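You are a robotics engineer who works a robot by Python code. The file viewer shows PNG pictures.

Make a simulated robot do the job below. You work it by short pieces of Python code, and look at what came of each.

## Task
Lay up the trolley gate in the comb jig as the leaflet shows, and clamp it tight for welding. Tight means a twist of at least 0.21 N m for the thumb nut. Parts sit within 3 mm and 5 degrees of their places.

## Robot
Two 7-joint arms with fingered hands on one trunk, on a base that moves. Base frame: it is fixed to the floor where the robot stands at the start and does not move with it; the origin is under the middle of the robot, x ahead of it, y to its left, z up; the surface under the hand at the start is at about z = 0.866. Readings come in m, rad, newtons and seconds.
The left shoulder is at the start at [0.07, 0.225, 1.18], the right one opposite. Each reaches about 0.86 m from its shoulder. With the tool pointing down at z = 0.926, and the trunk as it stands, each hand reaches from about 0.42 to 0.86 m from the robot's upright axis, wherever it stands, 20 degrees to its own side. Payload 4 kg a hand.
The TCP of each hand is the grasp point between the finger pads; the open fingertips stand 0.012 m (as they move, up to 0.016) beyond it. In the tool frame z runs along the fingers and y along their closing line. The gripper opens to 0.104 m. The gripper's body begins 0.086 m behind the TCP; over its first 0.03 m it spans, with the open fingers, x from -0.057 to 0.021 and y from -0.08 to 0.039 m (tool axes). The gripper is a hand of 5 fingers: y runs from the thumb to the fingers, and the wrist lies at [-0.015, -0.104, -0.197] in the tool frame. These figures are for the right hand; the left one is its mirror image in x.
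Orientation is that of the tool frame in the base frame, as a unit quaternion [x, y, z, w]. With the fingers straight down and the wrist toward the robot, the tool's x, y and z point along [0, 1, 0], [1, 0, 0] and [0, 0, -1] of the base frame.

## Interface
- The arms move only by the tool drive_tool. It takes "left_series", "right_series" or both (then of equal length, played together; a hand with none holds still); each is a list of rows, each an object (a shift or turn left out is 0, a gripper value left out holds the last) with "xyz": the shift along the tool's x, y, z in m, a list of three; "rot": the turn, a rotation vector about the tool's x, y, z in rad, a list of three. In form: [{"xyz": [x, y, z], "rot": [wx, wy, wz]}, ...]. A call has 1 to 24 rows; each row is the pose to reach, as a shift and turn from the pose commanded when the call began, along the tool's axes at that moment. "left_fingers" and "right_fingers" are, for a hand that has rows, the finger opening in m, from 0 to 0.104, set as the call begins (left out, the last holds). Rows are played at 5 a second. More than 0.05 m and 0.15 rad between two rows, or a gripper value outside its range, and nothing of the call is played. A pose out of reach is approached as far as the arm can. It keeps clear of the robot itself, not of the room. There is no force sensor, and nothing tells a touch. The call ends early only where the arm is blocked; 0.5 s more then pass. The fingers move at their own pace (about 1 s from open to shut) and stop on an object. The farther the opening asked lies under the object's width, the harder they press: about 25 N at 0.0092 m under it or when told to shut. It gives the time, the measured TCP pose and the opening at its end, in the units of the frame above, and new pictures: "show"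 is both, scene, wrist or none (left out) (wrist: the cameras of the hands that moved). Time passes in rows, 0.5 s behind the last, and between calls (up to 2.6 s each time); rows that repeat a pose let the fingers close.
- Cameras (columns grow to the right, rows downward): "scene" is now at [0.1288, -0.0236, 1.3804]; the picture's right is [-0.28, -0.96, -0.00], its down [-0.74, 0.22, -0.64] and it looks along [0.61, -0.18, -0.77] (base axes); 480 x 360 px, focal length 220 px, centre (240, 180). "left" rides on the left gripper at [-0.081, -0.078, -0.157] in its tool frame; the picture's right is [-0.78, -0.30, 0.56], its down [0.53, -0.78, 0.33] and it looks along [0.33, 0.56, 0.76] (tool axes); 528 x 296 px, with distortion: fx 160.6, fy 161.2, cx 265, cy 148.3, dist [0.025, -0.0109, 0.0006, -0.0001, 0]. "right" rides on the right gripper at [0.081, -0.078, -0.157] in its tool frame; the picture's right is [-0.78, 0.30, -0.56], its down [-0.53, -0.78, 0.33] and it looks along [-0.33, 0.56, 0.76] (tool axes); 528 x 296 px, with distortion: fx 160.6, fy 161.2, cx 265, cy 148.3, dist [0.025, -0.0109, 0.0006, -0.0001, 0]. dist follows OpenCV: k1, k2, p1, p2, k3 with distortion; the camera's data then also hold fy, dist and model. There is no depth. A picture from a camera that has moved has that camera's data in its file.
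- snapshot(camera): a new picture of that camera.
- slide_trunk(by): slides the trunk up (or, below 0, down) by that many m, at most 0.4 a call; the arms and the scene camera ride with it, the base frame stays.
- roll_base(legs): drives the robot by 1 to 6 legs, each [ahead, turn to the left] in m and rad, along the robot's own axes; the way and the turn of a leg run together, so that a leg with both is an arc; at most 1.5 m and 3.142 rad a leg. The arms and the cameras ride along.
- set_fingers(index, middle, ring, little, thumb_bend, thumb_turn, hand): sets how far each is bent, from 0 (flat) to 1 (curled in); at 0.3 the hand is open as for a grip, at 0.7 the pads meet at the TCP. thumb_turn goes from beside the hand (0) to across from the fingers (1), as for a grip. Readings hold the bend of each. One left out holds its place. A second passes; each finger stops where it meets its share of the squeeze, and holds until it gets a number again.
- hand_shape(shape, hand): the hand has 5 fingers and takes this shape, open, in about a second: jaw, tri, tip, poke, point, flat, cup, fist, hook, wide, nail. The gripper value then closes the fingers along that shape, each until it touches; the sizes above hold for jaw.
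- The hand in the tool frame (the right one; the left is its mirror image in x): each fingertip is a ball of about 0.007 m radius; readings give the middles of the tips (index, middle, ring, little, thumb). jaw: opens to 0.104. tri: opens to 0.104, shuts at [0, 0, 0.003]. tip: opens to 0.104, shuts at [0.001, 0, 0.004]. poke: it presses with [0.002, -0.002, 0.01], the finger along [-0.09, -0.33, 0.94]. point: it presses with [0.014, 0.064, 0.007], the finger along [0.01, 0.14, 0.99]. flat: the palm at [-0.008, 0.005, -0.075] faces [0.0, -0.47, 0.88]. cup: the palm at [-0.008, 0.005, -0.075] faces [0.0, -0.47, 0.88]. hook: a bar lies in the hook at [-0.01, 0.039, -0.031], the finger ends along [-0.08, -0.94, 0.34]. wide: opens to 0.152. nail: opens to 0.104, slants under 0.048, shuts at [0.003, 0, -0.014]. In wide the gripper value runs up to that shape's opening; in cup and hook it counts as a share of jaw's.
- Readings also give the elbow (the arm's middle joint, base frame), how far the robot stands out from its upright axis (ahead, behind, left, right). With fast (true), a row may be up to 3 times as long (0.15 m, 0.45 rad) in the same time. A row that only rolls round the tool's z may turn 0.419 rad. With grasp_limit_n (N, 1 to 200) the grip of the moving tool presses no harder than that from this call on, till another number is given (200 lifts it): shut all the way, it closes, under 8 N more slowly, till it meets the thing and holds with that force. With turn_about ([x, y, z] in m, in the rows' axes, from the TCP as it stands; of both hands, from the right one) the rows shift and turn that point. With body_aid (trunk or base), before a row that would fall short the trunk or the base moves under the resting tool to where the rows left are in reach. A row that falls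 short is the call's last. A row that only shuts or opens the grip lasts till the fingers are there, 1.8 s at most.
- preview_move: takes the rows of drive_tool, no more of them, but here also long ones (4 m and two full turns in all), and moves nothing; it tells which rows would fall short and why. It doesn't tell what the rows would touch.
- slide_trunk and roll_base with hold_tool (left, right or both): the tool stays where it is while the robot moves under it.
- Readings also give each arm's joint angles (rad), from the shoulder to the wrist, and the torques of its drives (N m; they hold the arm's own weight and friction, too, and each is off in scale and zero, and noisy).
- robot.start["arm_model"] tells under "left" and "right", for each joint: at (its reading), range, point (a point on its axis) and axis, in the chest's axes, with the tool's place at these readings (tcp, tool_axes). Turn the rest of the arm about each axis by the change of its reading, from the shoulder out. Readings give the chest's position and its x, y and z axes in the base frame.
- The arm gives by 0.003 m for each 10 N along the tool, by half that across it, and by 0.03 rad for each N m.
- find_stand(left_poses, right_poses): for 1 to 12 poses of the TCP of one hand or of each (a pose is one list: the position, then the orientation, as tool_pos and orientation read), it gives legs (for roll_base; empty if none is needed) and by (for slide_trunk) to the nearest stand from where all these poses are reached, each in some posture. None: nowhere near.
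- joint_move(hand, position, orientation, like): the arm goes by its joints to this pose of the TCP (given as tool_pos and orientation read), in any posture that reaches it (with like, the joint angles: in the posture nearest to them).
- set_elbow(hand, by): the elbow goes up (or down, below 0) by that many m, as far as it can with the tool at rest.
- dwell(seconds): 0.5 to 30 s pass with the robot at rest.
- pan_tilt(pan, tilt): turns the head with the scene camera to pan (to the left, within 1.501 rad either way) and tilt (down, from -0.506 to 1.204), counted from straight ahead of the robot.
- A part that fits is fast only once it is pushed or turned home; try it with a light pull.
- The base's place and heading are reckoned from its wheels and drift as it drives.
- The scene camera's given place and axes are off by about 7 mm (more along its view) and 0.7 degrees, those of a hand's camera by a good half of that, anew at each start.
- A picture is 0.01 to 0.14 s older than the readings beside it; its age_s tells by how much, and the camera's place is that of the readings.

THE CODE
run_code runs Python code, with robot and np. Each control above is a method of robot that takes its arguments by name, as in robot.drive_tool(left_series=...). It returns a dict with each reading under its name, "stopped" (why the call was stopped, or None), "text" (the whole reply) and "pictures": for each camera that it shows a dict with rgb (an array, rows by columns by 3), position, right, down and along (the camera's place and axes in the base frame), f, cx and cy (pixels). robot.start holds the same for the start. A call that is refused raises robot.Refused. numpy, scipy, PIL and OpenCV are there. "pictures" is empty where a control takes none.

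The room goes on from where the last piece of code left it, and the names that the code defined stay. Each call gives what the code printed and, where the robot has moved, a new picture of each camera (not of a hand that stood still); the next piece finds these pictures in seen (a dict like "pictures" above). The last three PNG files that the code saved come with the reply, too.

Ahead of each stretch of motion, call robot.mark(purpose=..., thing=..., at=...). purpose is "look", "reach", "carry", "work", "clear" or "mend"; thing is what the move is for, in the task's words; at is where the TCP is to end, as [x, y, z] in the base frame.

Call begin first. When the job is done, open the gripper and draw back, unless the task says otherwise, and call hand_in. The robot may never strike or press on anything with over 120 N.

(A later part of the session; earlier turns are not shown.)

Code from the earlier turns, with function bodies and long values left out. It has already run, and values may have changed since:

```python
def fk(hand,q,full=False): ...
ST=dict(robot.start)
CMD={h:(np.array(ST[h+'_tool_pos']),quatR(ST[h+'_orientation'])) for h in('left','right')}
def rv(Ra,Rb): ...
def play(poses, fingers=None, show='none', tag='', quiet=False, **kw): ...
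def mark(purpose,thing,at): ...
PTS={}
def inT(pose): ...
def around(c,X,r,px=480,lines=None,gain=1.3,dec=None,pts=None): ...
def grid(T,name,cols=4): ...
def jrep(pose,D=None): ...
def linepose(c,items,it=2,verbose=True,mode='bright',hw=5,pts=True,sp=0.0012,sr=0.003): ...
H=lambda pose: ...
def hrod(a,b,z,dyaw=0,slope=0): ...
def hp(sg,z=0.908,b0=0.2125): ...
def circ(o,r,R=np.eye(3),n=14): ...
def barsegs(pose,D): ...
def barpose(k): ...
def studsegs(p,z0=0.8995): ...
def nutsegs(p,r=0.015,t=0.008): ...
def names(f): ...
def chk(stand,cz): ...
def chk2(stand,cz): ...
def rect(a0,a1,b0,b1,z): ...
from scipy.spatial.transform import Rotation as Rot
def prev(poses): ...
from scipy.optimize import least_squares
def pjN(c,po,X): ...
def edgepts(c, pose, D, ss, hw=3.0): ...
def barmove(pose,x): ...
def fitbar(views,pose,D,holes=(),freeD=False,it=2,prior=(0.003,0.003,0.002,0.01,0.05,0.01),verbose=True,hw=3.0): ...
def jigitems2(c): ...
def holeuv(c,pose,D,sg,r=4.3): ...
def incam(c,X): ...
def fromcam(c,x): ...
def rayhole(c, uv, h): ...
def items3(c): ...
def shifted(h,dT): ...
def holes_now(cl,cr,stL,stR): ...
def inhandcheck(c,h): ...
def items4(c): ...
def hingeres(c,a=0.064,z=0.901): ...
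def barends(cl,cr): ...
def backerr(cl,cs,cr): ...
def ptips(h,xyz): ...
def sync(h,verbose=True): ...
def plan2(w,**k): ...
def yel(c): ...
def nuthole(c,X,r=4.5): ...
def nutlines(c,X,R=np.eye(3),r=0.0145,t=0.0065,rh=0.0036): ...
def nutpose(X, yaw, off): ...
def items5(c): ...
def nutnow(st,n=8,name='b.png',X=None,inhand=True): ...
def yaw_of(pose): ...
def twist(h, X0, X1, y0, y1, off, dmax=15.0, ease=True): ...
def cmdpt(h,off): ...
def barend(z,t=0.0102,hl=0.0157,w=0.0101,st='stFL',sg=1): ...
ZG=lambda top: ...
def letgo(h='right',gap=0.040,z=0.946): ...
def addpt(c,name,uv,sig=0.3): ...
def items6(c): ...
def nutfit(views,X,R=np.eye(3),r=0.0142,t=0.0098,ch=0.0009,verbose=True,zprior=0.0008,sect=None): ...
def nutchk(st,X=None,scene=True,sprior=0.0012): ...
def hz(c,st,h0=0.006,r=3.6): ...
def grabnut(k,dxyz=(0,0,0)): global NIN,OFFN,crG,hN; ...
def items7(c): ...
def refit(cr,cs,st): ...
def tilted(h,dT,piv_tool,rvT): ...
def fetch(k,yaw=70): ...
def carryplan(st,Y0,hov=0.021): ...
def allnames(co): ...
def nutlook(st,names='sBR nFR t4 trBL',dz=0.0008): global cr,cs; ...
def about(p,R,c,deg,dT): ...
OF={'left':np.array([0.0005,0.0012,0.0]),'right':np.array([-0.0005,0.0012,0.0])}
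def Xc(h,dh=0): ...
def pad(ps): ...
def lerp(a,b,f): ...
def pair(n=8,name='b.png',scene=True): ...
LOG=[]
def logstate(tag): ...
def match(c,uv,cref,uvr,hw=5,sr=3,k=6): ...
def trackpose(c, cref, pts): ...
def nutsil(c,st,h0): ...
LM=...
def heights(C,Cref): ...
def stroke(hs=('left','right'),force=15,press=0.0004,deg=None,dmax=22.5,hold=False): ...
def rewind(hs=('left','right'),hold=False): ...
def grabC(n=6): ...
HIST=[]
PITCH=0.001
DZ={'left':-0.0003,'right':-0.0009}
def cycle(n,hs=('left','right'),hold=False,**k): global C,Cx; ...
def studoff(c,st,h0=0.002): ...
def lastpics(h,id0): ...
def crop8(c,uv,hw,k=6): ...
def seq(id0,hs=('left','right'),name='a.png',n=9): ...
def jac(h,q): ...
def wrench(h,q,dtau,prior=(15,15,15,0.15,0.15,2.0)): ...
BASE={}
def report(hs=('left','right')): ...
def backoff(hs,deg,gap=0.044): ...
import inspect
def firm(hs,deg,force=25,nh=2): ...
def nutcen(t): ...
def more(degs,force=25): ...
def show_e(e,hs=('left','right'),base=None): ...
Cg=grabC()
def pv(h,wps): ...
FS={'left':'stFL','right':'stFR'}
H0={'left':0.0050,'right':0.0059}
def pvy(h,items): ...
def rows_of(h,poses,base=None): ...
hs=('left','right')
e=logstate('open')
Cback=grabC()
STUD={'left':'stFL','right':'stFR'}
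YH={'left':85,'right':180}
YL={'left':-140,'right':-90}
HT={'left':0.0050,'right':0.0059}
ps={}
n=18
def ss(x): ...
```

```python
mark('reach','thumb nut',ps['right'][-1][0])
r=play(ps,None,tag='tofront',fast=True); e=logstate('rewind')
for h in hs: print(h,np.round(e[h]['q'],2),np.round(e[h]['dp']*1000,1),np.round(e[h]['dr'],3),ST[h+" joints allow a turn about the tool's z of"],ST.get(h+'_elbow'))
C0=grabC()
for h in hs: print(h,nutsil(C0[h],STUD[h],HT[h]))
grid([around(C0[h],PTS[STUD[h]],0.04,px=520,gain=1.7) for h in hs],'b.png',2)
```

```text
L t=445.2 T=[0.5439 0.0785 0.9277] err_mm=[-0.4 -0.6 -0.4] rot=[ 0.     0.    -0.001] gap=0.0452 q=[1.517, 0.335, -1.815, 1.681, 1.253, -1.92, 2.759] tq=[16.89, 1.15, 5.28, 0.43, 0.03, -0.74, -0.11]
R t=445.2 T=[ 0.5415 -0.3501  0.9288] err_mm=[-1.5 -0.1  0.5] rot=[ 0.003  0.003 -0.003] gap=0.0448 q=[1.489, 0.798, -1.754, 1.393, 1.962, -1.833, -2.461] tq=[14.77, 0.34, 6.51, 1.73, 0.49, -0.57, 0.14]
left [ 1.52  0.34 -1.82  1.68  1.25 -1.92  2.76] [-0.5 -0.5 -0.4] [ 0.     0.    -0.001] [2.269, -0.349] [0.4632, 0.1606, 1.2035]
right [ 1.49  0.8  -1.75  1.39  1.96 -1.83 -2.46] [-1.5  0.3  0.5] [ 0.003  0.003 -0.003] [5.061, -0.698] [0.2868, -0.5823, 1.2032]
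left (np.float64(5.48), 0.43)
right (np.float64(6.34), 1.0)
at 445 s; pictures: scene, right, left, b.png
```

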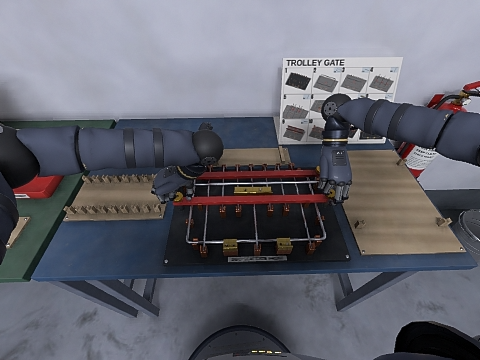

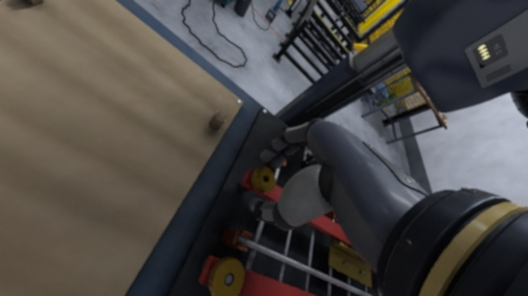

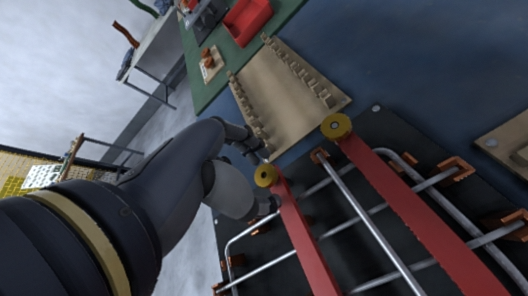

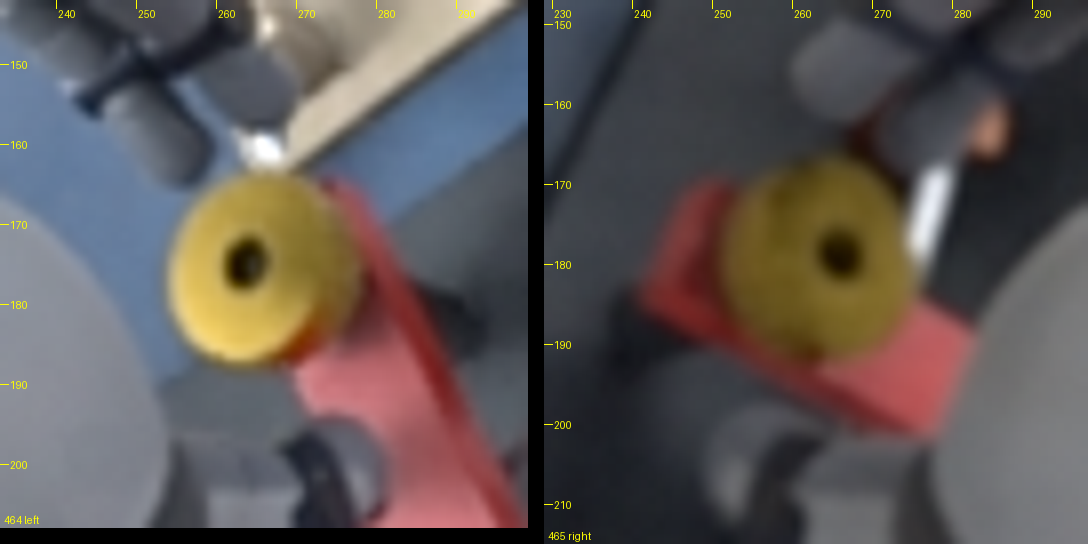

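```python
for h in hs:
    rows=twist(h,Xc(h),Xc(h,-0.0006),YH[h],YL[h],OF[h],dmax=22.5)
    print(h,len(rows)); prev({h:rows})
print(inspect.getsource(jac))
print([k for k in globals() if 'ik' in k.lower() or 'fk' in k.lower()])
```

```text
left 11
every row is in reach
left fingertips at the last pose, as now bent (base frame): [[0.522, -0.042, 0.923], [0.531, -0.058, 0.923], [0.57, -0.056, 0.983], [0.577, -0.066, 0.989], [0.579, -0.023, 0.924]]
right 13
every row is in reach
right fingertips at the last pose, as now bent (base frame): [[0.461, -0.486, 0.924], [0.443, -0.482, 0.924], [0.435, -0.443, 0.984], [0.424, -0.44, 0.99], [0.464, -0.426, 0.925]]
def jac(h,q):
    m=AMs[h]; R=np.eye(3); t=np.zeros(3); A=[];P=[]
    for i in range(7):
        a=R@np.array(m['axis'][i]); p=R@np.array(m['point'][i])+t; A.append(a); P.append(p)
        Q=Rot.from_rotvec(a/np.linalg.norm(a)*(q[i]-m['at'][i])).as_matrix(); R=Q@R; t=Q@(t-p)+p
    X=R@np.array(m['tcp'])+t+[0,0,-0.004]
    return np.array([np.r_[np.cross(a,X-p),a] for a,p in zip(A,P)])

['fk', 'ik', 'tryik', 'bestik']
at 445 s; pictures: scene
```

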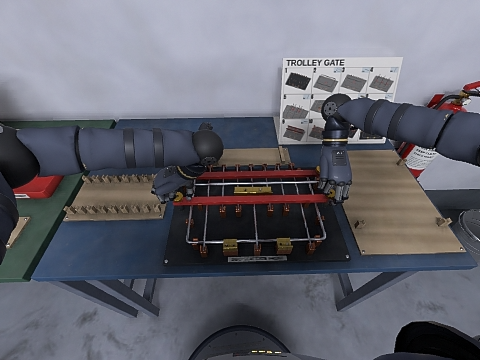

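```python
print({k:v for k,v in ST.items() if 'chest' in k})
def chestRp():
    ks=[k for k in ST if 'chest' in k]; return ks
h='left'; q=np.array(ST[h+'_joint angles']); p0,R0_=fk(h,q)
Rm=Rot.from_quat(ST[h+'_orientation']).as_matrix(); Rc_=Rm@R0_.T; ch_=np.array(ST[h+'_tool_pos'])-Rc_@p0
print(ch_,Rot.from_matrix(Rc_).as_rotvec())
def ikel(h,pose,q0,ez):
    pl=Rc_.T@(pose[0]-ch_); Rl=Rc_.T@pose[1]
    def f(q):
        p,R,P=fk(h,q,True); return np.r_[(p-pl)*10,Rot.from_matrix(Rl.T@R).as_rotvec()*2,(P[3][2]-ez)*3,0.001*(q-q0)]
    o=least_squares(f,q0); return o.x,np.abs(o.fun[:7]).max()
for ez in (-0.06,-0.02,0.02,0.05):
    qq=q.copy(); out=[]
    for y in range(85,-141,-15):
        qq,er=ikel(h,nutpose(Xc(h),y,OF[h]),qq,ez); out.append((y,round(qq[5],2)))
    print(ez,out,np.round(qq,2))
print(fk(h,q,True)[2][3])
```

```text
{'chest position': [0.0375, -0.0947, 1.2274], 'chest axes': [[0.9903, -0.1392, -0.0001], [0.1392, 0.9903, 0.0002], [0.0, -0.0002, 1.0]]}
[ 0.0384 -0.095   1.2273] [-0.0002  0.0021 -0.1401]
-0.06 [(85, np.float64(-2.04)), (70, np.float64(-1.98)), (55, np.float64(-1.9)), (40, np.float64(-1.77)), (25, np.float64(-1.62)), (10, np.float64(-1.43)), (-5, np.float64(-1.23)), (-20, np.float64(-1.04)), (-35, np.float64(-0.88)), (-50, np.float64(-0.81)), (-65, np.float64(-0.83)), (-80, np.float64(-0.94)), (-95, np.float64(-1.08)), (-110, np.float64(-1.25)), (-125, np.float64(-1.42)), (-140, np.float64(-1.58))] [ 1.36  0.53 -1.54  1.28  2.05 -1.58 -1.8 ]
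-0.02 [(85, np.float64(-1.91)), (70, np.float64(-1.86)), (55, np.float64(-1.78)), (40, np.float64(-1.67)), (25, np.float64(-1.53)), (10, np.float64(-1.34)), (-5, np.float64(-1.14)), (-20, np.float64(-0.94)), (-35, np.float64(-0.77)), (-50, np.float64(-0.68)), (-65, np.float64(-0.69)), (-80, np.float64(-0.8)), (-95, np.float64(-0.96)), (-110, np.float64(-1.13)), (-125, np.float64(-1.3)), (-140, np.float64(-1.46))] [ 1.52  0.52 -1.81  1.28  2.24 -1.46 -1.87]
0.02 [(85, np.float64(-1.77)), (70, np.float64(-1.73)), (55, np.float64(-1.66)), (40, np.float64(-1.56)), (25, np.float64(-1.42)), (10, np.float64(-1.25)), (-5, np.float64(-1.05)), (-20, np.float64(-0.84)), (-35, np.float64(-0.65)), (-50, np.float64(-0.54)), (-65, np.float64(-0.55)), (-80, np.float64(-0.67)), (-95, np.float64(-0.84)), (-110, np.float64(-1.02)), (-125, np.float64(-1.2)), (-140, np.float64(-1.36))] [ 1.67  0.47 -2.08  1.28  2.45 -1.36 -1.98]
0.05 [(85, np.float64(-1.66)), (70, np.float64(-1.62)), (55, np.float64(-1.56)), (40, np.float64(-1.47)), (25, np.float64(-1.34)), (10, np.float64(-1.17)), (-5, np.float64(-0.97)), (-20, np.float64(-0.76)), (-35, np.float64(-0.56)), (-50, np.float64(-0.43)), (-65, np.float64(-0.44)), (-80, np.float64(-0.58)), (-95, np.float64(-0.77)), (-110, np.float64(-0.95)), (-125, np.float64(-1.13)), (-140, np.float64(-1.29))] [ 1.78  0.4  -2.29  1.28  2.63 -1.29 -2.09]
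[ 0.3871  0.3153 -0.0219]
at 445 s; pictures: none, as the robot has not moved
```

```python
for h in ('left','right'):
    q=np.array(ST[h+'_joint angles']); qq=q.copy(); ez=fk(h,q,True)[2][3][2]
    for y in np.arange(YH[h],YL[h]-1,-22.5):
        qq,er=ikel(h,nutpose(Xc(h),y,OF[h]),qq,ez); P=fk(h,qq,True)[2]; print(h,y,np.round(qq,2),round(er,4),'elbow',np.round(Rc_@P[3]+ch_,2),'wrist',np.round(Rc_@P[5]+ch_,2))
```

```text
left 85.0 [ 1.52  0.34 -1.81  1.68  1.25 -1.92  2.76] 0.0 elbow [0.47 0.16 1.2 ] wrist [ 0.51 -0.13  1.13]
left 62.5 [ 1.52  0.42 -1.82  1.85  1.04 -1.83  2.47] 0.0 elbow [0.46 0.19 1.2 ] wrist [ 0.47 -0.11  1.13]
left 40.0 [ 1.51  0.53 -1.84  2.    0.85 -1.68  2.16] 0.0 elbow [0.45 0.23 1.2 ] wrist [ 0.45 -0.07  1.13]
left 17.5 [ 1.51  0.67 -1.85  2.09  0.72 -1.44  1.81] 0.0 elbow [0.43 0.27 1.2 ] wrist [ 0.45 -0.03  1.13]
left -5.0 [ 1.5   0.8  -1.84  2.11  0.7  -1.14  1.41] 0.0 elbow [0.41 0.3  1.2 ] wrist [0.46 0.01 1.13]
left -27.5 [ 1.49  0.89 -1.82  2.06  0.87 -0.85  0.89] 0.0 elbow [0.39 0.33 1.2 ] wrist [0.48 0.04 1.13]
left -50.0 [ 1.49  0.91 -1.79  1.94  1.31 -0.68  0.17] 0.0 elbow [0.39 0.33 1.2 ] wrist [0.52 0.06 1.13]
left -72.5 [ 1.49  0.87 -1.78  1.79  1.82 -0.75 -0.59] 0.0 elbow [0.4  0.32 1.2 ] wrist [0.56 0.07 1.13]
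left -95.0 [ 1.5   0.77 -1.78  1.61  2.11 -0.96 -1.15] 0.0 elbow [0.42 0.3  1.2 ] wrist [0.6  0.06 1.13]
left -117.5 [ 1.51  0.65 -1.78  1.43  2.22 -1.22 -1.54] 0.0 elbow [0.44 0.26 1.2 ] wrist [0.63 0.03 1.13]
left -140.0 [ 1.51  0.52 -1.8   1.28  2.23 -1.47 -1.87] 0.0 elbow [0.45 0.22 1.2 ] wrist [ 0.65 -0.    1.13]
right 180.0 [ 1.49  0.8  -1.76  1.39  1.96 -1.83 -2.46] 0.0 elbow [ 0.29 -0.58  1.2 ] wrist [ 0.56 -0.47  1.13]
right 157.5 [ 1.48  0.87 -1.75  1.38  2.09 -1.69 -2.19] 0.0 elbow [ 0.27 -0.6   1.2 ] wrist [ 0.55 -0.51  1.13]
right 135.0 [ 1.47  0.98 -1.73  1.44  2.17 -1.51 -1.92] 0.0 elbow [ 0.24 -0.62  1.2 ] wrist [ 0.53 -0.54  1.13]
right 112.5 [ 1.44  1.1  -1.71  1.55  2.19 -1.29 -1.61] 0.0 elbow [ 0.2  -0.63  1.2 ] wrist [ 0.49 -0.56  1.13]
right 90.0 [ 1.4   1.23 -1.67  1.7   2.11 -1.04 -1.26] 0.0 elbow [ 0.16 -0.65  1.2 ] wrist [ 0.45 -0.56  1.13]
right 67.5 [ 1.34  1.33 -1.62  1.86  1.89 -0.81 -0.78] 0.0 elbow [ 0.13 -0.65  1.2 ] wrist [ 0.41 -0.55  1.13]
right 45.0 [ 1.27  1.39 -1.57  2.02  1.45 -0.68 -0.09] 0.0 elbow [ 0.11 -0.66  1.2 ] wrist [ 0.38 -0.53  1.13]
right 22.5 [ 1.28  1.39 -1.6   2.15  0.94 -0.78  0.68] 0.0 elbow [ 0.11 -0.66  1.2 ] wrist [ 0.36 -0.49  1.13]
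right 0.0 [ 1.37  1.32 -1.72  2.23  0.68 -1.06  1.27] 0.0 elbow [ 0.13 -0.65  1.2 ] wrist [ 0.35 -0.45  1.13]
right -22.5 [ 1.44  1.18 -1.79  2.24  0.65 -1.38  1.71] 0.0 elbow [ 0.17 -0.64  1.2 ] wrist [ 0.36 -0.41  1.13]
right -45.0 [ 1.47  1.04 -1.81  2.18  0.76 -1.65  2.09] 0.0 elbow [ 0.22 -0.62  1.2 ] wrist [ 0.39 -0.38  1.13]
right -67.5 [ 1.48  0.91 -1.8   2.06  0.96 -1.83  2.43] 0.0 elbow [ 0.26 -0.6   1.2 ] wrist [ 0.42 -0.36  1.13]
right -90.0 [ 1.49  0.82 -1.79  1.91  1.18 -1.93  2.74] 0.0 elbow [ 0.28 -0.59  1.2 ] wrist [ 0.47 -0.35  1.13]
at 445 s; pictures: none, as the robot has not moved
```

```python
YAW=dict(YH)
def stroke(hs=('left','right'),force=15,press=0.0002,deg=None,dmax=22.5):
    ps={}; D={h:(YAW[h]-YL[h] if deg is None else deg[h]) for h in hs}; n=int(np.ceil(max(D.values())/dmax-1e-9))
    for h in hs:
        y0=YAW[h]; y1=y0-D[h]; dz=PITCH*D[h]/360
        g0=nutpose(Xc(h,-press),y0+1.5,OF[h])
        ps[h]=[g0,g0]+twist(h,Xc(h,-press),Xc(h,-dz-press),y0,y1,OF[h],dmax=D[h]/n+1e-6); HT[h]-=dz; YAW[h]=y1
    ps=pad(ps); mark('work','thumb nut',ps[hs[-1]][-1][0]); t0=ST['t']
    r=play(ps,{h:0.0 for h in hs},tag='stroke',grasp_limit_n=force,quiet=True)
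    e=logstate('stroke'); print('stroke took',round(ST['t']-t0,1),r['stopped'],'HT',{h:round(HT[h]*1000,2) for h in hs}); show_e(e,hs)
    return r
def rewind(hs=('left','right'),to=None):
    ps={}; to=to or YH; n=int(np.ceil(max(to[h]-YAW[h] for h in hs)/22.5-1e-9))
    for h in hs:
        y=YAW[h]; X=cmdpt(h,OF[h])
        ps[h]=[nutpose(X+[0,0,0.0003],y-1.5,OF[h])]+twist(h,X,Xc(h),y,to[h],OF[h],dmax=(to[h]-y)/n+1e-6); YAW[h]=to[h]
    ps=pad(ps); mark('reach','thumb nut',ps[hs[-1]][-1][0]); t0=ST['t']
    r=play(ps,{h:0.040 for h in hs},tag='rewind',quiet=True); e=logstate('rewind'); print('rewind took',round(ST['t']-t0,1),r['stopped'],[np.round(e[h]['dp']*1000,1).tolist() for h in hs])
    return r
LOG.clear()
r=stroke()
Ce=grabC()
for h in hs: print(h,nutsil(Ce[h],STUD[h],HT[h]))
grid([around(c[h],PTS[STUD[h]],0.04,px=520,gain=1.7) for c in (C0,Ce) for h in hs],'b.png',2)
```

```text
stroke took 4.3 None HT {'left': 4.38, 'right': 5.15}
left [[-9.2, 17.3, 4.3], [8.9, 18.4, 3.6], [-0.1, -18.8, 2.6]] cen [ 0.9  0.6 19.5] dpT [-1.2  1.2  0.6] F [-0.4 -0.3 -3.8] M [-0.04  0.23 -0.  ] dr [0.    0.    0.001] tq [19.12  0.04  6.48 -0.61  1.16 -0.07 -0.1 ] q [ 1.56  0.51 -1.89  1.29  2.3  -1.43 -1.91] [0.62, 0.62, 1.0, 1.0, 0.61, 1.0]
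right [[8.4, 16.6, 3.0], [-8.0, 17.9, 4.6], [0.6, -19.9, 1.8]] cen [-1.2 -0.4 19.6] dpT [-0.6  0.9 -0.5] F [0.4 1.1 0.4] M [-0.03 -0.03 -0.09] dr [-0.002 -0.002 -0.004] tq [13.94 -0.15  7.95  2.54 -0.18 -0.56  0.09] q [ 1.4   0.83 -1.68  1.9   1.12 -1.98  2.72] [0.62, 0.62, 1.0, 1.0, 0.6, 1.0]
left (np.float64(4.96), 0.47)
right (np.float64(6.88), 0.35)
at 449 s; pictures: scene, right, left, b.png
```

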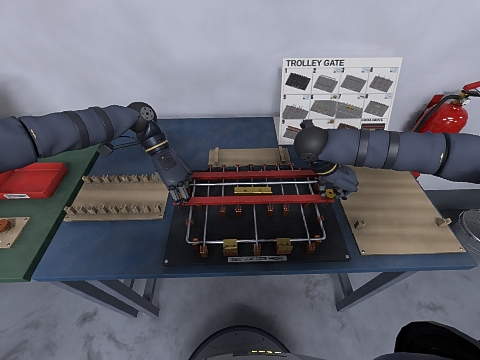

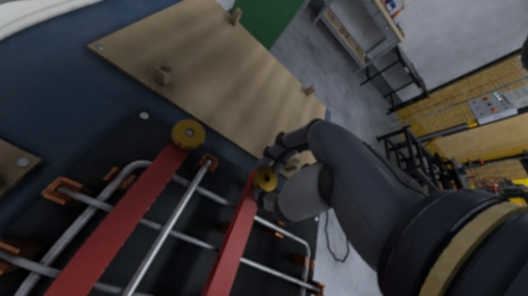

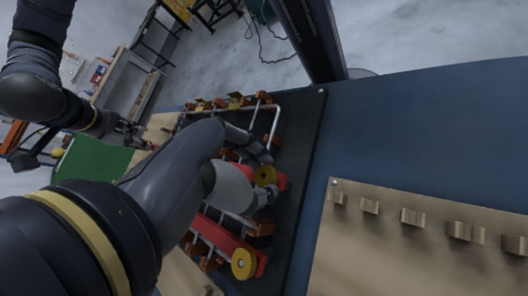

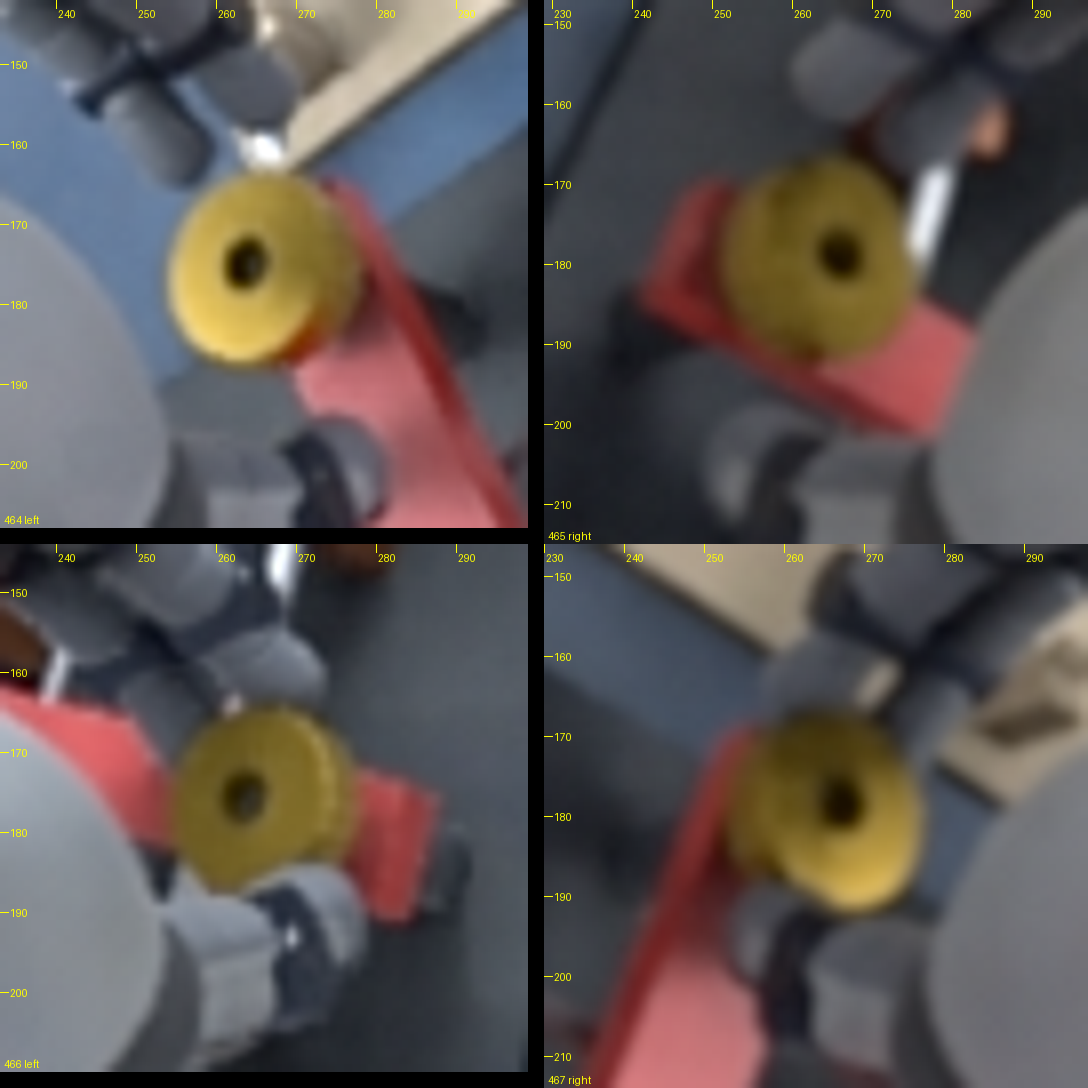

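```python
LM['left'][2]=PTS['stBL']+[0,0,0.0005]; LM['right'][2]=PTS['stBR']+[0,0,0.0005]
LM['left']+=[np.array([0.6394,0.045,0.9088]),np.array([0.3966,0.0,0.9])]
BASE={h:LOG[-1][h]['tq'].copy() for h in hs}
r=rewind(); C=grabC(); b=heights(C,C0)
if not r['stopped']:
    r=stroke(); Cx=grabC(); a=heights(Cx,Ce)
grid([around(c[h],PTS[STUD[h]],0.03,px=520,gain=1.7) for c in (C,Cx) for h in hs],'b.png',2)
```

```text
rewind took 4.2 None [[-0.9, 0.7, -0.2], [-1.3, 1.9, 0.6]]
left (10, 0.14901066481921674) height (np.float64(4.76), 0.27) expected 4.38
right (5, 0.12082313060525252) height (np.float64(5.52), 0.91) expected 5.15
stroke took 4.2 None HT {'left': 3.75, 'right': 4.4}
left [[-9.0, 14.8, 3.4], [9.1, 17.8, 3.5], [-1.2, -19.1, 2.8]] cen [ 2.8 -0.3 19.2] dpT [-1.6  1.6  0.3] F [ 2.4 -1.5  2. ] M [-0.02 -0.01  0.02] dr [-0.003  0.002  0.003] tq [19.09 -0.09  6.58 -1.06  0.93  0.67 -0.23] q [ 1.56  0.51 -1.89  1.29  2.3  -1.42 -1.91] [0.63, 0.62, 1.0, 1.0, 0.61, 1.0]
right [[8.9, 17.2, 3.9], [-9.5, 17.8, 4.3], [-0.7, -18.9, 3.0]] cen [-0.9  0.5 19.4] dpT [-1.2  1.9  0.7] F [ 1.7 -1.1  0.8] M [ 0.03  0.05 -0.04] dr [-0.001 -0.008 -0.002] tq [14.29 -0.54  8.4   2.1  -0.38 -0.16  0.13] q [ 1.46  0.82 -1.77  1.91  1.16 -1.93  2.74] [0.62, 0.62, 1.0, 1.0, 0.61, 1.0]
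left (9, 0.1275419668733188) height (np.float64(4.44), 0.53) expected 3.75
right (8, 0.09785969009864237) height (np.float64(6.24), 0.37) expected 4.4
at 458 s; pictures: scene, right, b.png
```

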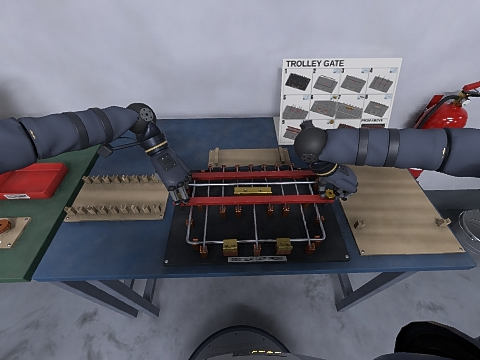

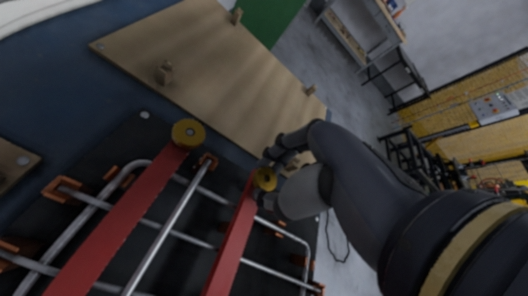

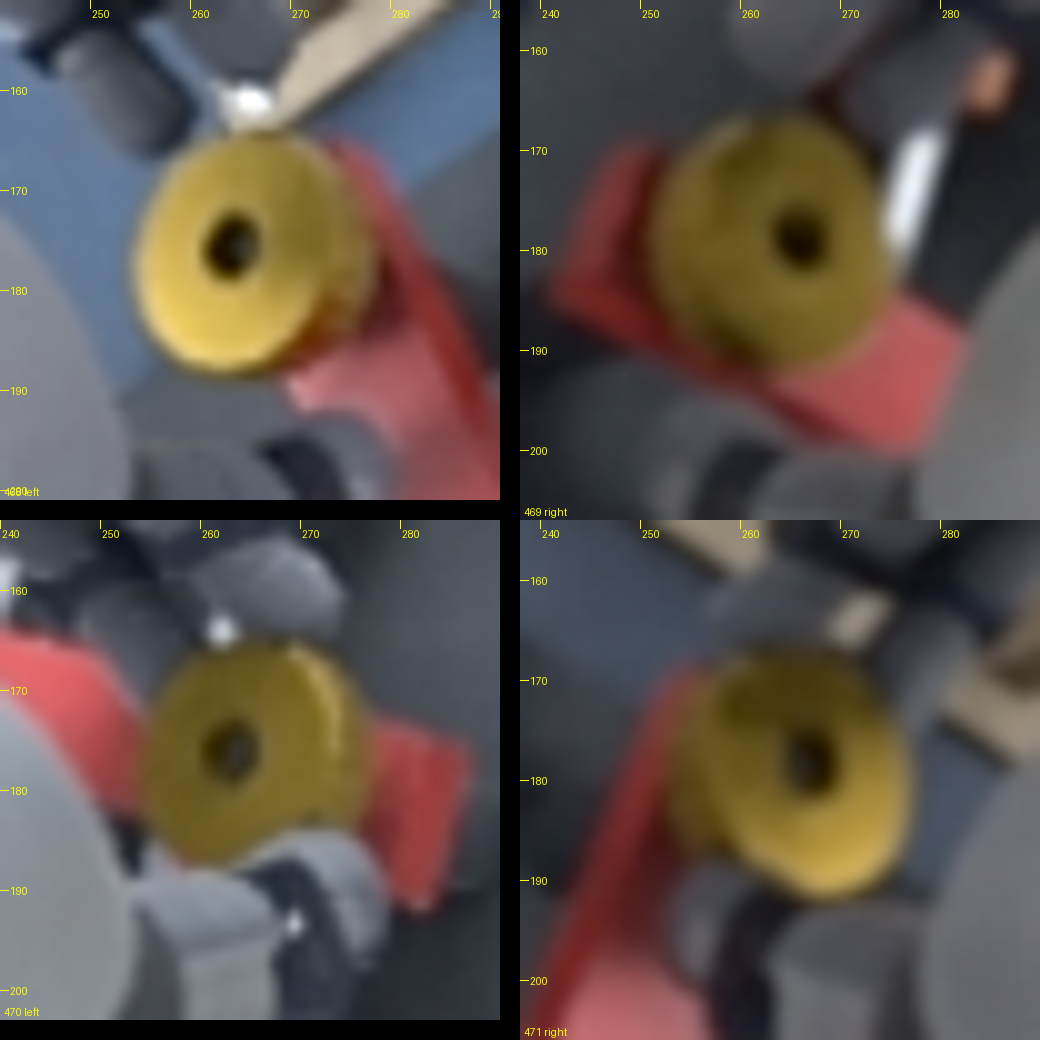

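```python
def cyc(n):
    global C,Cx
    for i in range(n):
        r=rewind()
        if r['stopped']: break
        C=grabC(); b=heights(C,C0)
        r=stroke(); Cx=grabC(); a=heights(Cx,Ce); HIST.append((a,b))
        e=LOG[-1]
        if r['stopped'] or max(e[h]['dr'][2] for h in hs)>0.007 or max(np.linalg.norm(e[h]['dp']) for h in hs)>0.004: print('halt'); break
    grid([around(c[h],PTS[STUD[h]],0.03,px=520,gain=1.7) for c in (C,Cx) for h in hs],'b.png',2)
cyc(3)
for c in (C,Cx):
    for h in hs: print(h,studoff(c[h],STUD[h],HT[h]))
```

```text
rewind took 4.2 None [[0.6, -1.2, 0.2], [-2.8, -0.6, 0.2]]
left (9, 0.1813511887624423) height (np.float64(3.98), 0.54) expected 3.75
right (5, 0.15924503725690187) height (np.float64(4.76), 1.1) expected 4.4
stroke took 4.1 None HT {'left': 3.12, 'right': 3.65}
left [[-8.7, 16.8, 3.8], [9.2, 16.7, 3.3], [-0.9, -20.1, 2.9]] cen [ 0.2 -0.6 19.5] dpT [0.5 1.7 1.7] F [-1.3 -2.6 -0.3] M [-0.05 -0.03 -0.  ] dr [-0.006  0.001  0.001] tq [20.5   1.63  5.69 -1.33  0.63 -0.06 -0.14] q [ 1.55  0.51 -1.88  1.29  2.29 -1.43 -1.9 ] [0.62, 0.62, 1.0, 1.0, 0.61, 1.0]
right [[9.4, 17.2, 4.5], [-9.4, 18.2, 4.2], [-0.9, -18.1, 1.7]] cen [-0.9  1.  19.1] dpT [-0.9  2.4  0.1] F [-0.2 -2.7  2.6] M [ 0.01 -0.04 -0.  ] dr [-0.002 -0.004 -0.004] tq [13.16 -1.08  7.83  3.17  0.07  0.24  0.07] q [ 1.48  0.82 -1.78  1.9   1.17 -1.93  2.74] [0.62, 0.63, 1.0, 1.0, 0.62, 1.0]
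left (9, 0.11425555307752136) height (np.float64(3.62), 0.53) expected 3.12
right (8, 0.12034458265272607) height (np.float64(5.26), 0.44) expected 3.65
rewind took 4.3 None [[0.1, -1.0, 0.7], [-1.5, -0.0, -0.6]]
left (9, 0.21448326043237467) height (np.float64(3.58), 0.24) expected 3.12
right (5, 0.24155144190273037) height (np.float64(3.98), 1.23) expected 3.65
stroke took 4.3 None HT {'left': 2.5, 'right': 2.9}
left [[-8.6, 15.9, 3.7], [9.2, 17.8, 3.7], [-0.7, -19.5, 3.4]] cen [ 2.1 -0.3 19.4] dpT [ 0.6  2.3 -0.3] F [-0.8 -1.9  0.3] M [ 0.01 -0.03  0.03] dr [-0.002  0.001 -0.004] tq [20.4   0.99  5.48 -1.09  0.71  0.   -0.09] q [ 1.55  0.51 -1.88  1.28  2.29 -1.43 -1.91] [0.62, 0.62, 1.0, 1.0, 0.61, 1.0]
right [[9.2, 17.6, 3.4], [-9.4, 17.8, 3.8], [0.3, -17.6, 2.8]] cen [-0.3  1.3 18.9] dpT [-0.9  0.9 -0.9] F [ 2.5 -0.6  1. ] M [-0.05  0.01 -0.02] dr [-0.001 -0.008  0.   ] tq [14.73 -0.95  7.78  1.91 -0.65 -0.27  0.19] q [ 1.46  0.82 -1.77  1.91  1.15 -1.93  2.74] [0.61, 0.62, 1.0, 1.0, 0.62, 1.0]
left (9, 0.09702424119280394) height (np.float64(3.1), 0.6) expected 2.5
right (8, 0.1525231169975514) height (np.float64(4.44), 0.36) expected 2.9
rewind took 4.7 None [[-1.3, 0.1, -0.4], [-1.6, 1.3, 1.4]]
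left (10, 0.3053010082204075) height (np.float64(2.8), 0.32) expected 2.5
right (5, 0.2585049171617328) height (np.float64(3.62), 1.26) expected 2.9
stroke took 4.3 None HT {'left': 1.88, 'right': 2.15}
left [[-9.6, 17.2, 4.2], [9.0, 18.7, 3.2], [0.4, -19.0, 3.2]] cen [ 1.1  0.7 19.7] dpT [-0.3  0.9 -0.4] F [-1.3  0.4 -1. ] M [ 0.04 -0.07 -0.03] dr [-0.003  0.002  0.004] tq [20.25  0.66  5.94 -0.01  1.13 -0.37 -0.06] q [ 1.5   0.52 -1.79  1.28  2.22 -1.47 -1.87] [0.62, 0.62, 1.0, 1.0, 0.61, 1.0]
right [[8.8, 17.3, 3.3], [-9.5, 17.3, 3.5], [0.8, -19.1, 3.3]] cen [-0.3  0.2 19.4] dpT [-0.7  2.2  0.6] F [ 0.1 -2.1  0. ] M [ 0.02  0.07 -0.1 ] dr [ 0.002  0.002 -0.004] tq [15.   -1.21  7.91  2.54  0.   -0.17  0.11] q [ 1.45  0.83 -1.76  1.9   1.16 -1.93  2.74] [0.62, 0.62, 1.0, 1.0, 0.6, 1.0]
left (9, 0.11832845267970607) height (np.float64(2.36), 0.41) expected 1.88
right (8, 0.1017212422848488) height (np.float64(4.06), 0.29) expected 2.15
left (array([264.5419, 175.0634]), 2.34, 53.0)
right (array([265.5949, 179.1924]), 1.12, 29.0)
left (array([264.1799, 175.946 ]), 1.17, 35.0)
right (array([266.7547, 179.1194]), 0.81, 27.0)
at 484 s; pictures: scene, b.png
```

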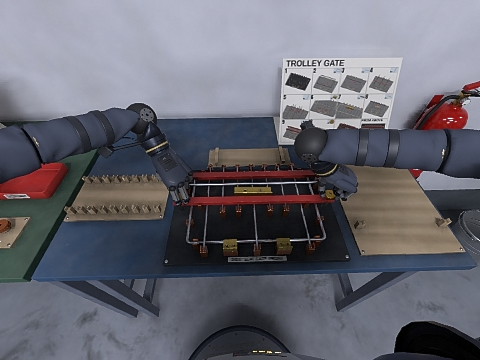

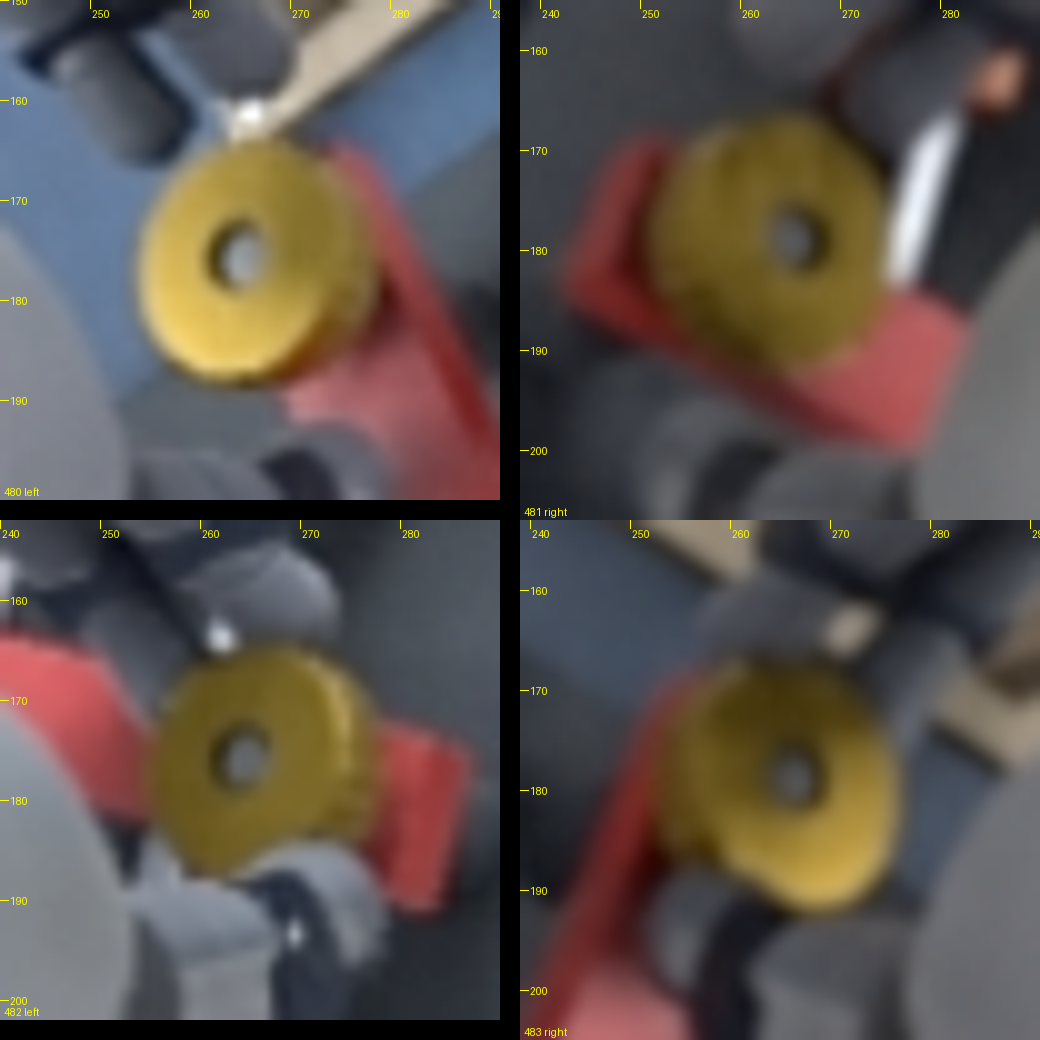

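```python
cyc(1)
for c in (C,Cx):
    for h in hs: print(h,studoff(c[h],STUD[h],HT[h]))
for h,st in (('left','stBL'),('right','stBR')): print('back',h,studoff(Cback[h],st,0.0006),studoff(Cg[h],st,0.0006))
grid([around(c[h],PTS[st]+[0,0,0.001],0.012,px=400,gain=2.0) for c,h,st in ((Cx,'left','stFL'),(Cg,'left','stBL'),(Cx,'right','stFR'),(Cg,'right','stBR'))],'c.png',2)
```

```text
rewind took 3.9 None [[0.8, -0.4, -1.2], [-0.1, 0.3, -0.3]]
left (10, 0.18478451289559106) height (np.float64(2.22), 0.41) expected 1.88
right (5, 0.27280536456668614) height (np.float64(2.36), 1.25) expected 2.15
stroke took 4.4 None HT {'left': 1.25, 'right': 1.4}
left [[-9.3, 18.1, 3.9], [9.2, 18.5, 4.6], [-0.9, -17.8, 3.5]] cen [ 0.3  1.4 19.3] dpT [0.7 1.  1.1] F [ 2.7 -1.4  2.7] M [-0.04 -0.03 -0.02] dr [-0.012  0.003 -0.004] tq [19.11 -0.06  6.33 -0.85  0.89  0.76 -0.3 ] q [ 1.51  0.52 -1.81  1.28  2.25 -1.46 -1.89] [0.62, 0.62, 1.0, 1.0, 0.62, 1.0]
right [[9.2, 19.0, 2.4], [-9.0, 19.1, 3.9], [0.0, -18.4, 1.4]] cen [ 0.   1.4 19.8] dpT [-0.7  1.2 -0.4] F [-0.6  1.7  1.1] M [ 0.05  0.02 -0.  ] dr [-0.    -0.002  0.002] tq [13.13  1.03  7.46  2.36 -0.01 -0.78  0.05] q [ 1.46  0.82 -1.77  1.91  1.16 -1.93  2.74] [0.61, 0.61, 1.0, 1.0, 0.62, 1.0]
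left (9, 0.16445912420429684) height (np.float64(1.82), 0.47) expected 1.25
right (8, 0.29143022611086566) height (np.float64(3.34), 0.33) expected 1.4
left (array([263.0034, 175.5387]), 1.87, 66.0)
right (array([266.8583, 179.4784]), 0.66, 30.0)
left (array([263.8897, 175.2767]), 0.74, 38.0)
right (array([267.2844, 178.3444]), -0.01, 33.0)
back left (array([264.9034, 175.2978]), 0.18, 43.0) (array([263.6613, 175.4279]), 0.35, 35.0)
back right (array([267.6284, 177.4984]), -0.1, 38.0) (array([269.0184, 177.5356]), 0.04, 36.0)
at 492 s; pictures: scene, right, b.png, c.png
```

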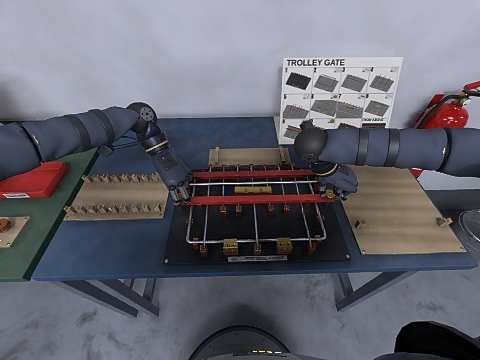

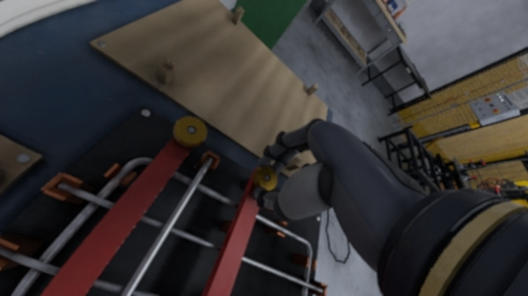

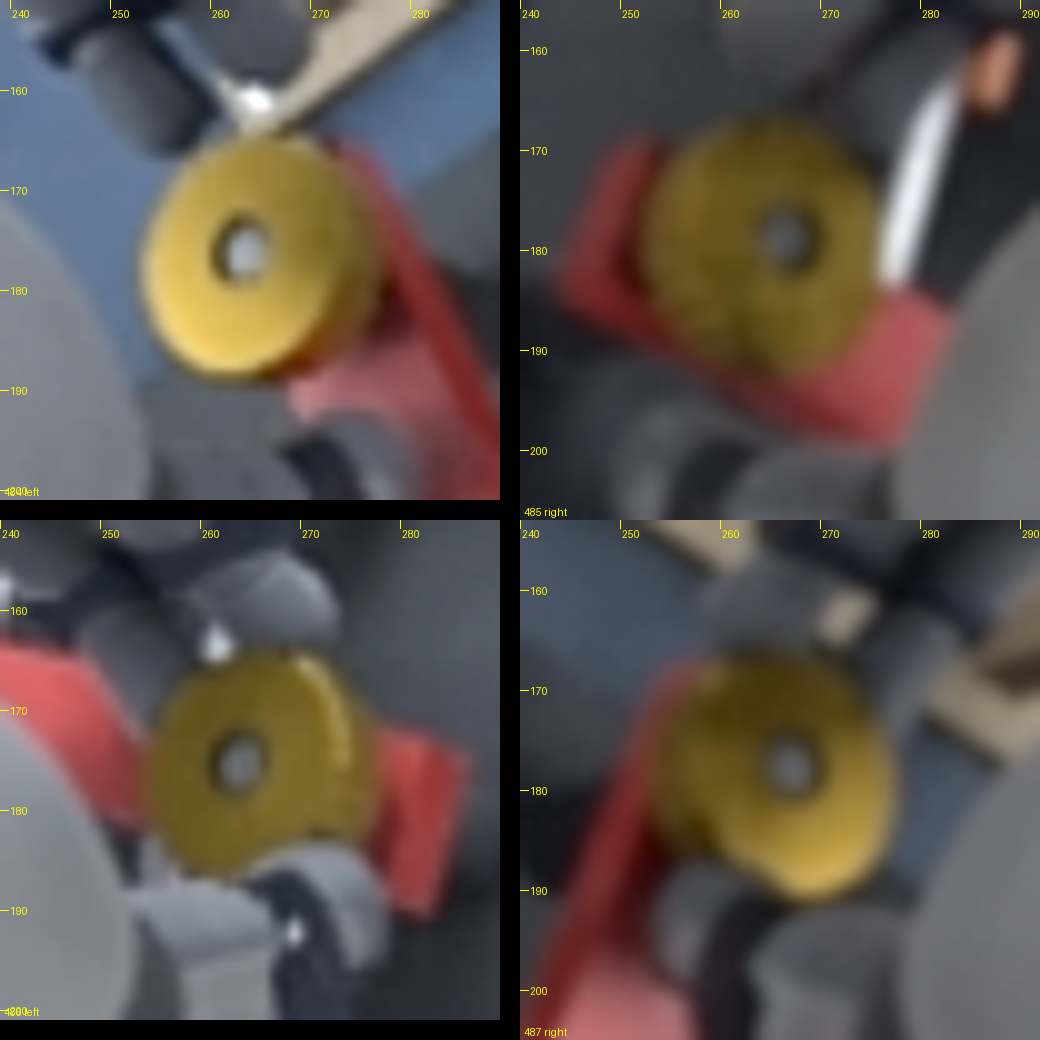

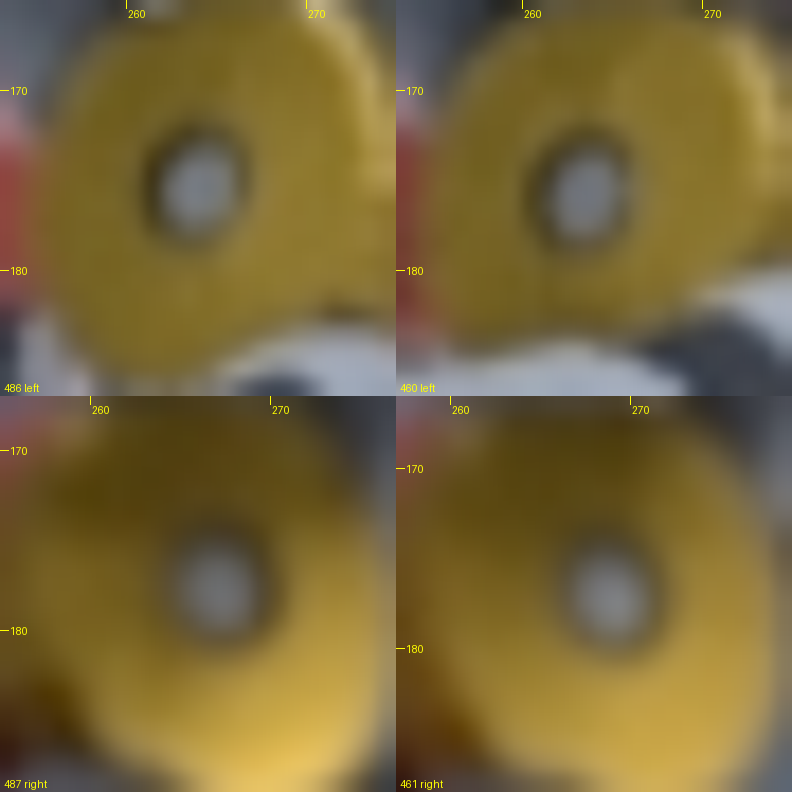

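```python
BASE={h:np.mean([e[h]['tq'] for e in LOG if e['tag']=='stroke'],0) for h in hs}; print(BASE)
J70={h:np.mean([e[h]['tq'][6] for e in LOG]) for h in hs}; print(J70)
def feel(hs_=('left','right')):
    e=LOG[-1]
    for h in hs_:
        d=e[h]; dpT=CMD[h][1].T@d['dp']*1000
        print(h,'yaw',round(YAW[h]),'tips',np.round(d['tips'][:,:2]*1000,1).tolist(),'cen',nutcen(d['tips']),'dpT',np.round(dpT,1),'yawerr',round(d['dr'][2],3),'j7-j70',round(d['tq'][6]-J70[h],2),'tq',d['tq'],'q7',round(d['q'][6],2))
r=rewind()
if not r['stopped']:
    r=stroke(force=25,deg={'left':110,'right':110}); feel()
Cx2=grabC()
grid([around(Cx2[h],PTS[STUD[h]],0.035,px=520,gain=1.7) for h in hs],'b.png',2)
```

```text
{'left': array([19.745 ,  0.5283,  6.0833, -0.825 ,  0.9083,  0.155 , -0.1533]), 'right': array([14.0417, -0.4833,  7.8883,  2.4367, -0.1917, -0.2833,  0.1067])}
{'left': np.float64(-0.13636363636363638), 'right': np.float64(0.10909090909090909)}
rewind took 3.9 None [[-0.2, 0.8, 1.7], [-0.9, 0.6, 1.6]]
stroke took 2.2 None HT {'left': 0.94, 'right': 1.09}
left [[-9.8, 19.4, 4.5], [8.5, 18.1, 3.9], [-5.8, -17.3, 2.4]] cen [-1.9  1.7 19.4] dpT [ 2.2 -1.2  0.6] F [-1.3  2.9  6.6] M [ 0.17 -0.6   0.03] dr [-0.007 -0.008 -0.002] tq [14.96  0.16  5.02  0.97  0.18  0.06 -0.27] q [ 1.77  0.79 -2.18  2.07  0.78 -0.7   1.19] [0.6, 0.62, 1.0, 1.0, 0.62, 0.99]
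right [[9.3, 11.2, 4.3], [-13.7, 10.9, 3.6], [8.6, 4.4, -4.7]] cen [-2.2  8.9 11.7] dpT [10.9  7.7 -0.9] F [-21.4  -5.2   4.4] M [ 0.43 -0.07 -0.2 ] dr [0.013 0.017 0.009] tq [13.55  6.87 10.32 -8.42 -3.36  2.25 -0.67] q [ 1.59  1.3  -1.94  1.85  2.01 -0.76 -0.88] [0.67, 0.67, 1.0, 1.0, 0.72, 0.99]
left yaw -25 tips [[-9.8, 19.4], [8.5, 18.1], [-5.8, -17.3]] cen [-1.9  1.7 19.4] dpT [ 2.2 -1.2  0.6] yawerr -0.002 j7-j70 -0.13 tq [14.96  0.16  5.02  0.97  0.18  0.06 -0.27] q7 1.19
right yaw 70 tips [[9.3, 11.2], [-13.7, 10.9], [8.6, 4.4]] cen [-2.2  8.9 11.7] dpT [10.9  7.7 -0.9] yawerr 0.009 j7-j70 -0.78 tq [13.55  6.87 10.32 -8.42 -3.36  2.25 -0.67] q7 -0.88
at 498 s; pictures: scene, right, left, b.png
```

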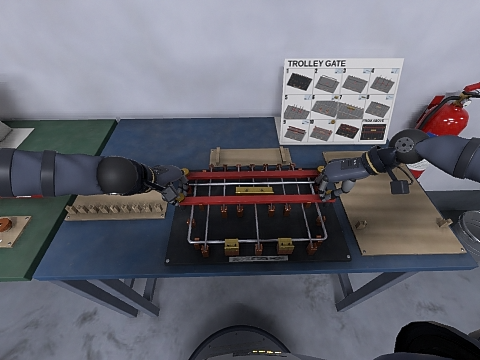

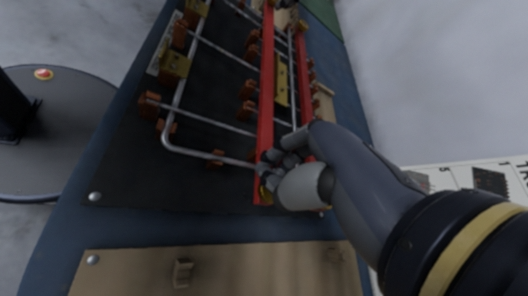

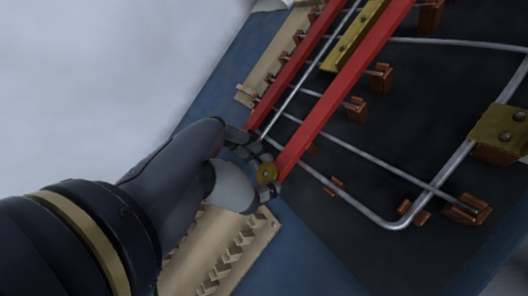

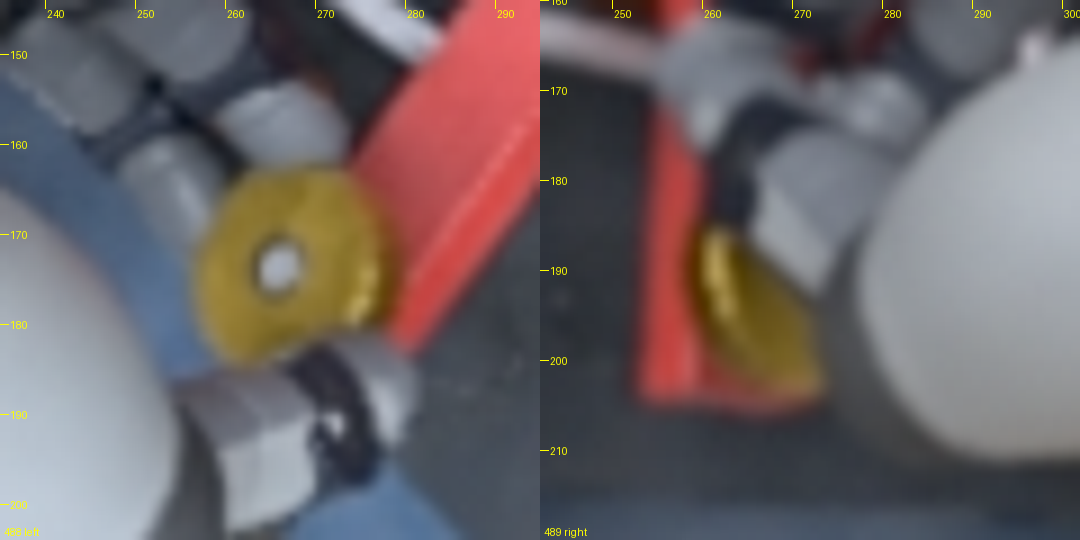

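```python
h='right'; X=cmdpt(h,OF[h]); y=YAW[h]
dB=LOG[-1][h]['dp'].copy(); dB[2]=0
p0,R0r=CMD[h]
pr=[(p0+dB*f,R0r) for f in (0.8,1.0,0.9,0.4,0.0)]
Xl=cmdpt('left',OF['left']); pl=[nutpose(Xl,YAW['left']-16*f,OF['left']) for f in (0.15,0.4,0.65,0.9,1.0)]; YAW['left']-=16
mark('mend','thumb nut',pr[-1][0])
r=play({'left':pl,'right':pr},{'right':0.044},tag='recentre',quiet=True); e=logstate('firm'); print(r['stopped'],ST['right_finger_gap']); feel()
Cx3=grabC()
grid([around(Cx3[h],PTS[STUD[h]],0.035,px=520,gain=1.7) for h in hs],'b.png',2)
```

```text
None 0.0457
left yaw -41 tips [[-8.9, 18.0], [10.5, 17.1], [-1.5, -17.5]] cen [ 0.   1.3 18.9] dpT [0.2 0.5 0.5] yawerr 0.009 j7-j70 -0.16 tq [14.15 -0.46  5.14  0.75 -0.02  0.29 -0.3 ] q7 0.69
right yaw 70 tips [[8.8, 29.1], [-8.8, 28.7], [-0.1, -31.0]] cen [ 0.7 -0.4 30.6] dpT [ 0.9  0.8 -1.9] yawerr -0.004 j7-j70 -0.05 tq [10.29  0.22  7.78  2.22  0.47  0.3   0.06] q7 -0.89
at 500 s; pictures: scene, right, left, b.png
```

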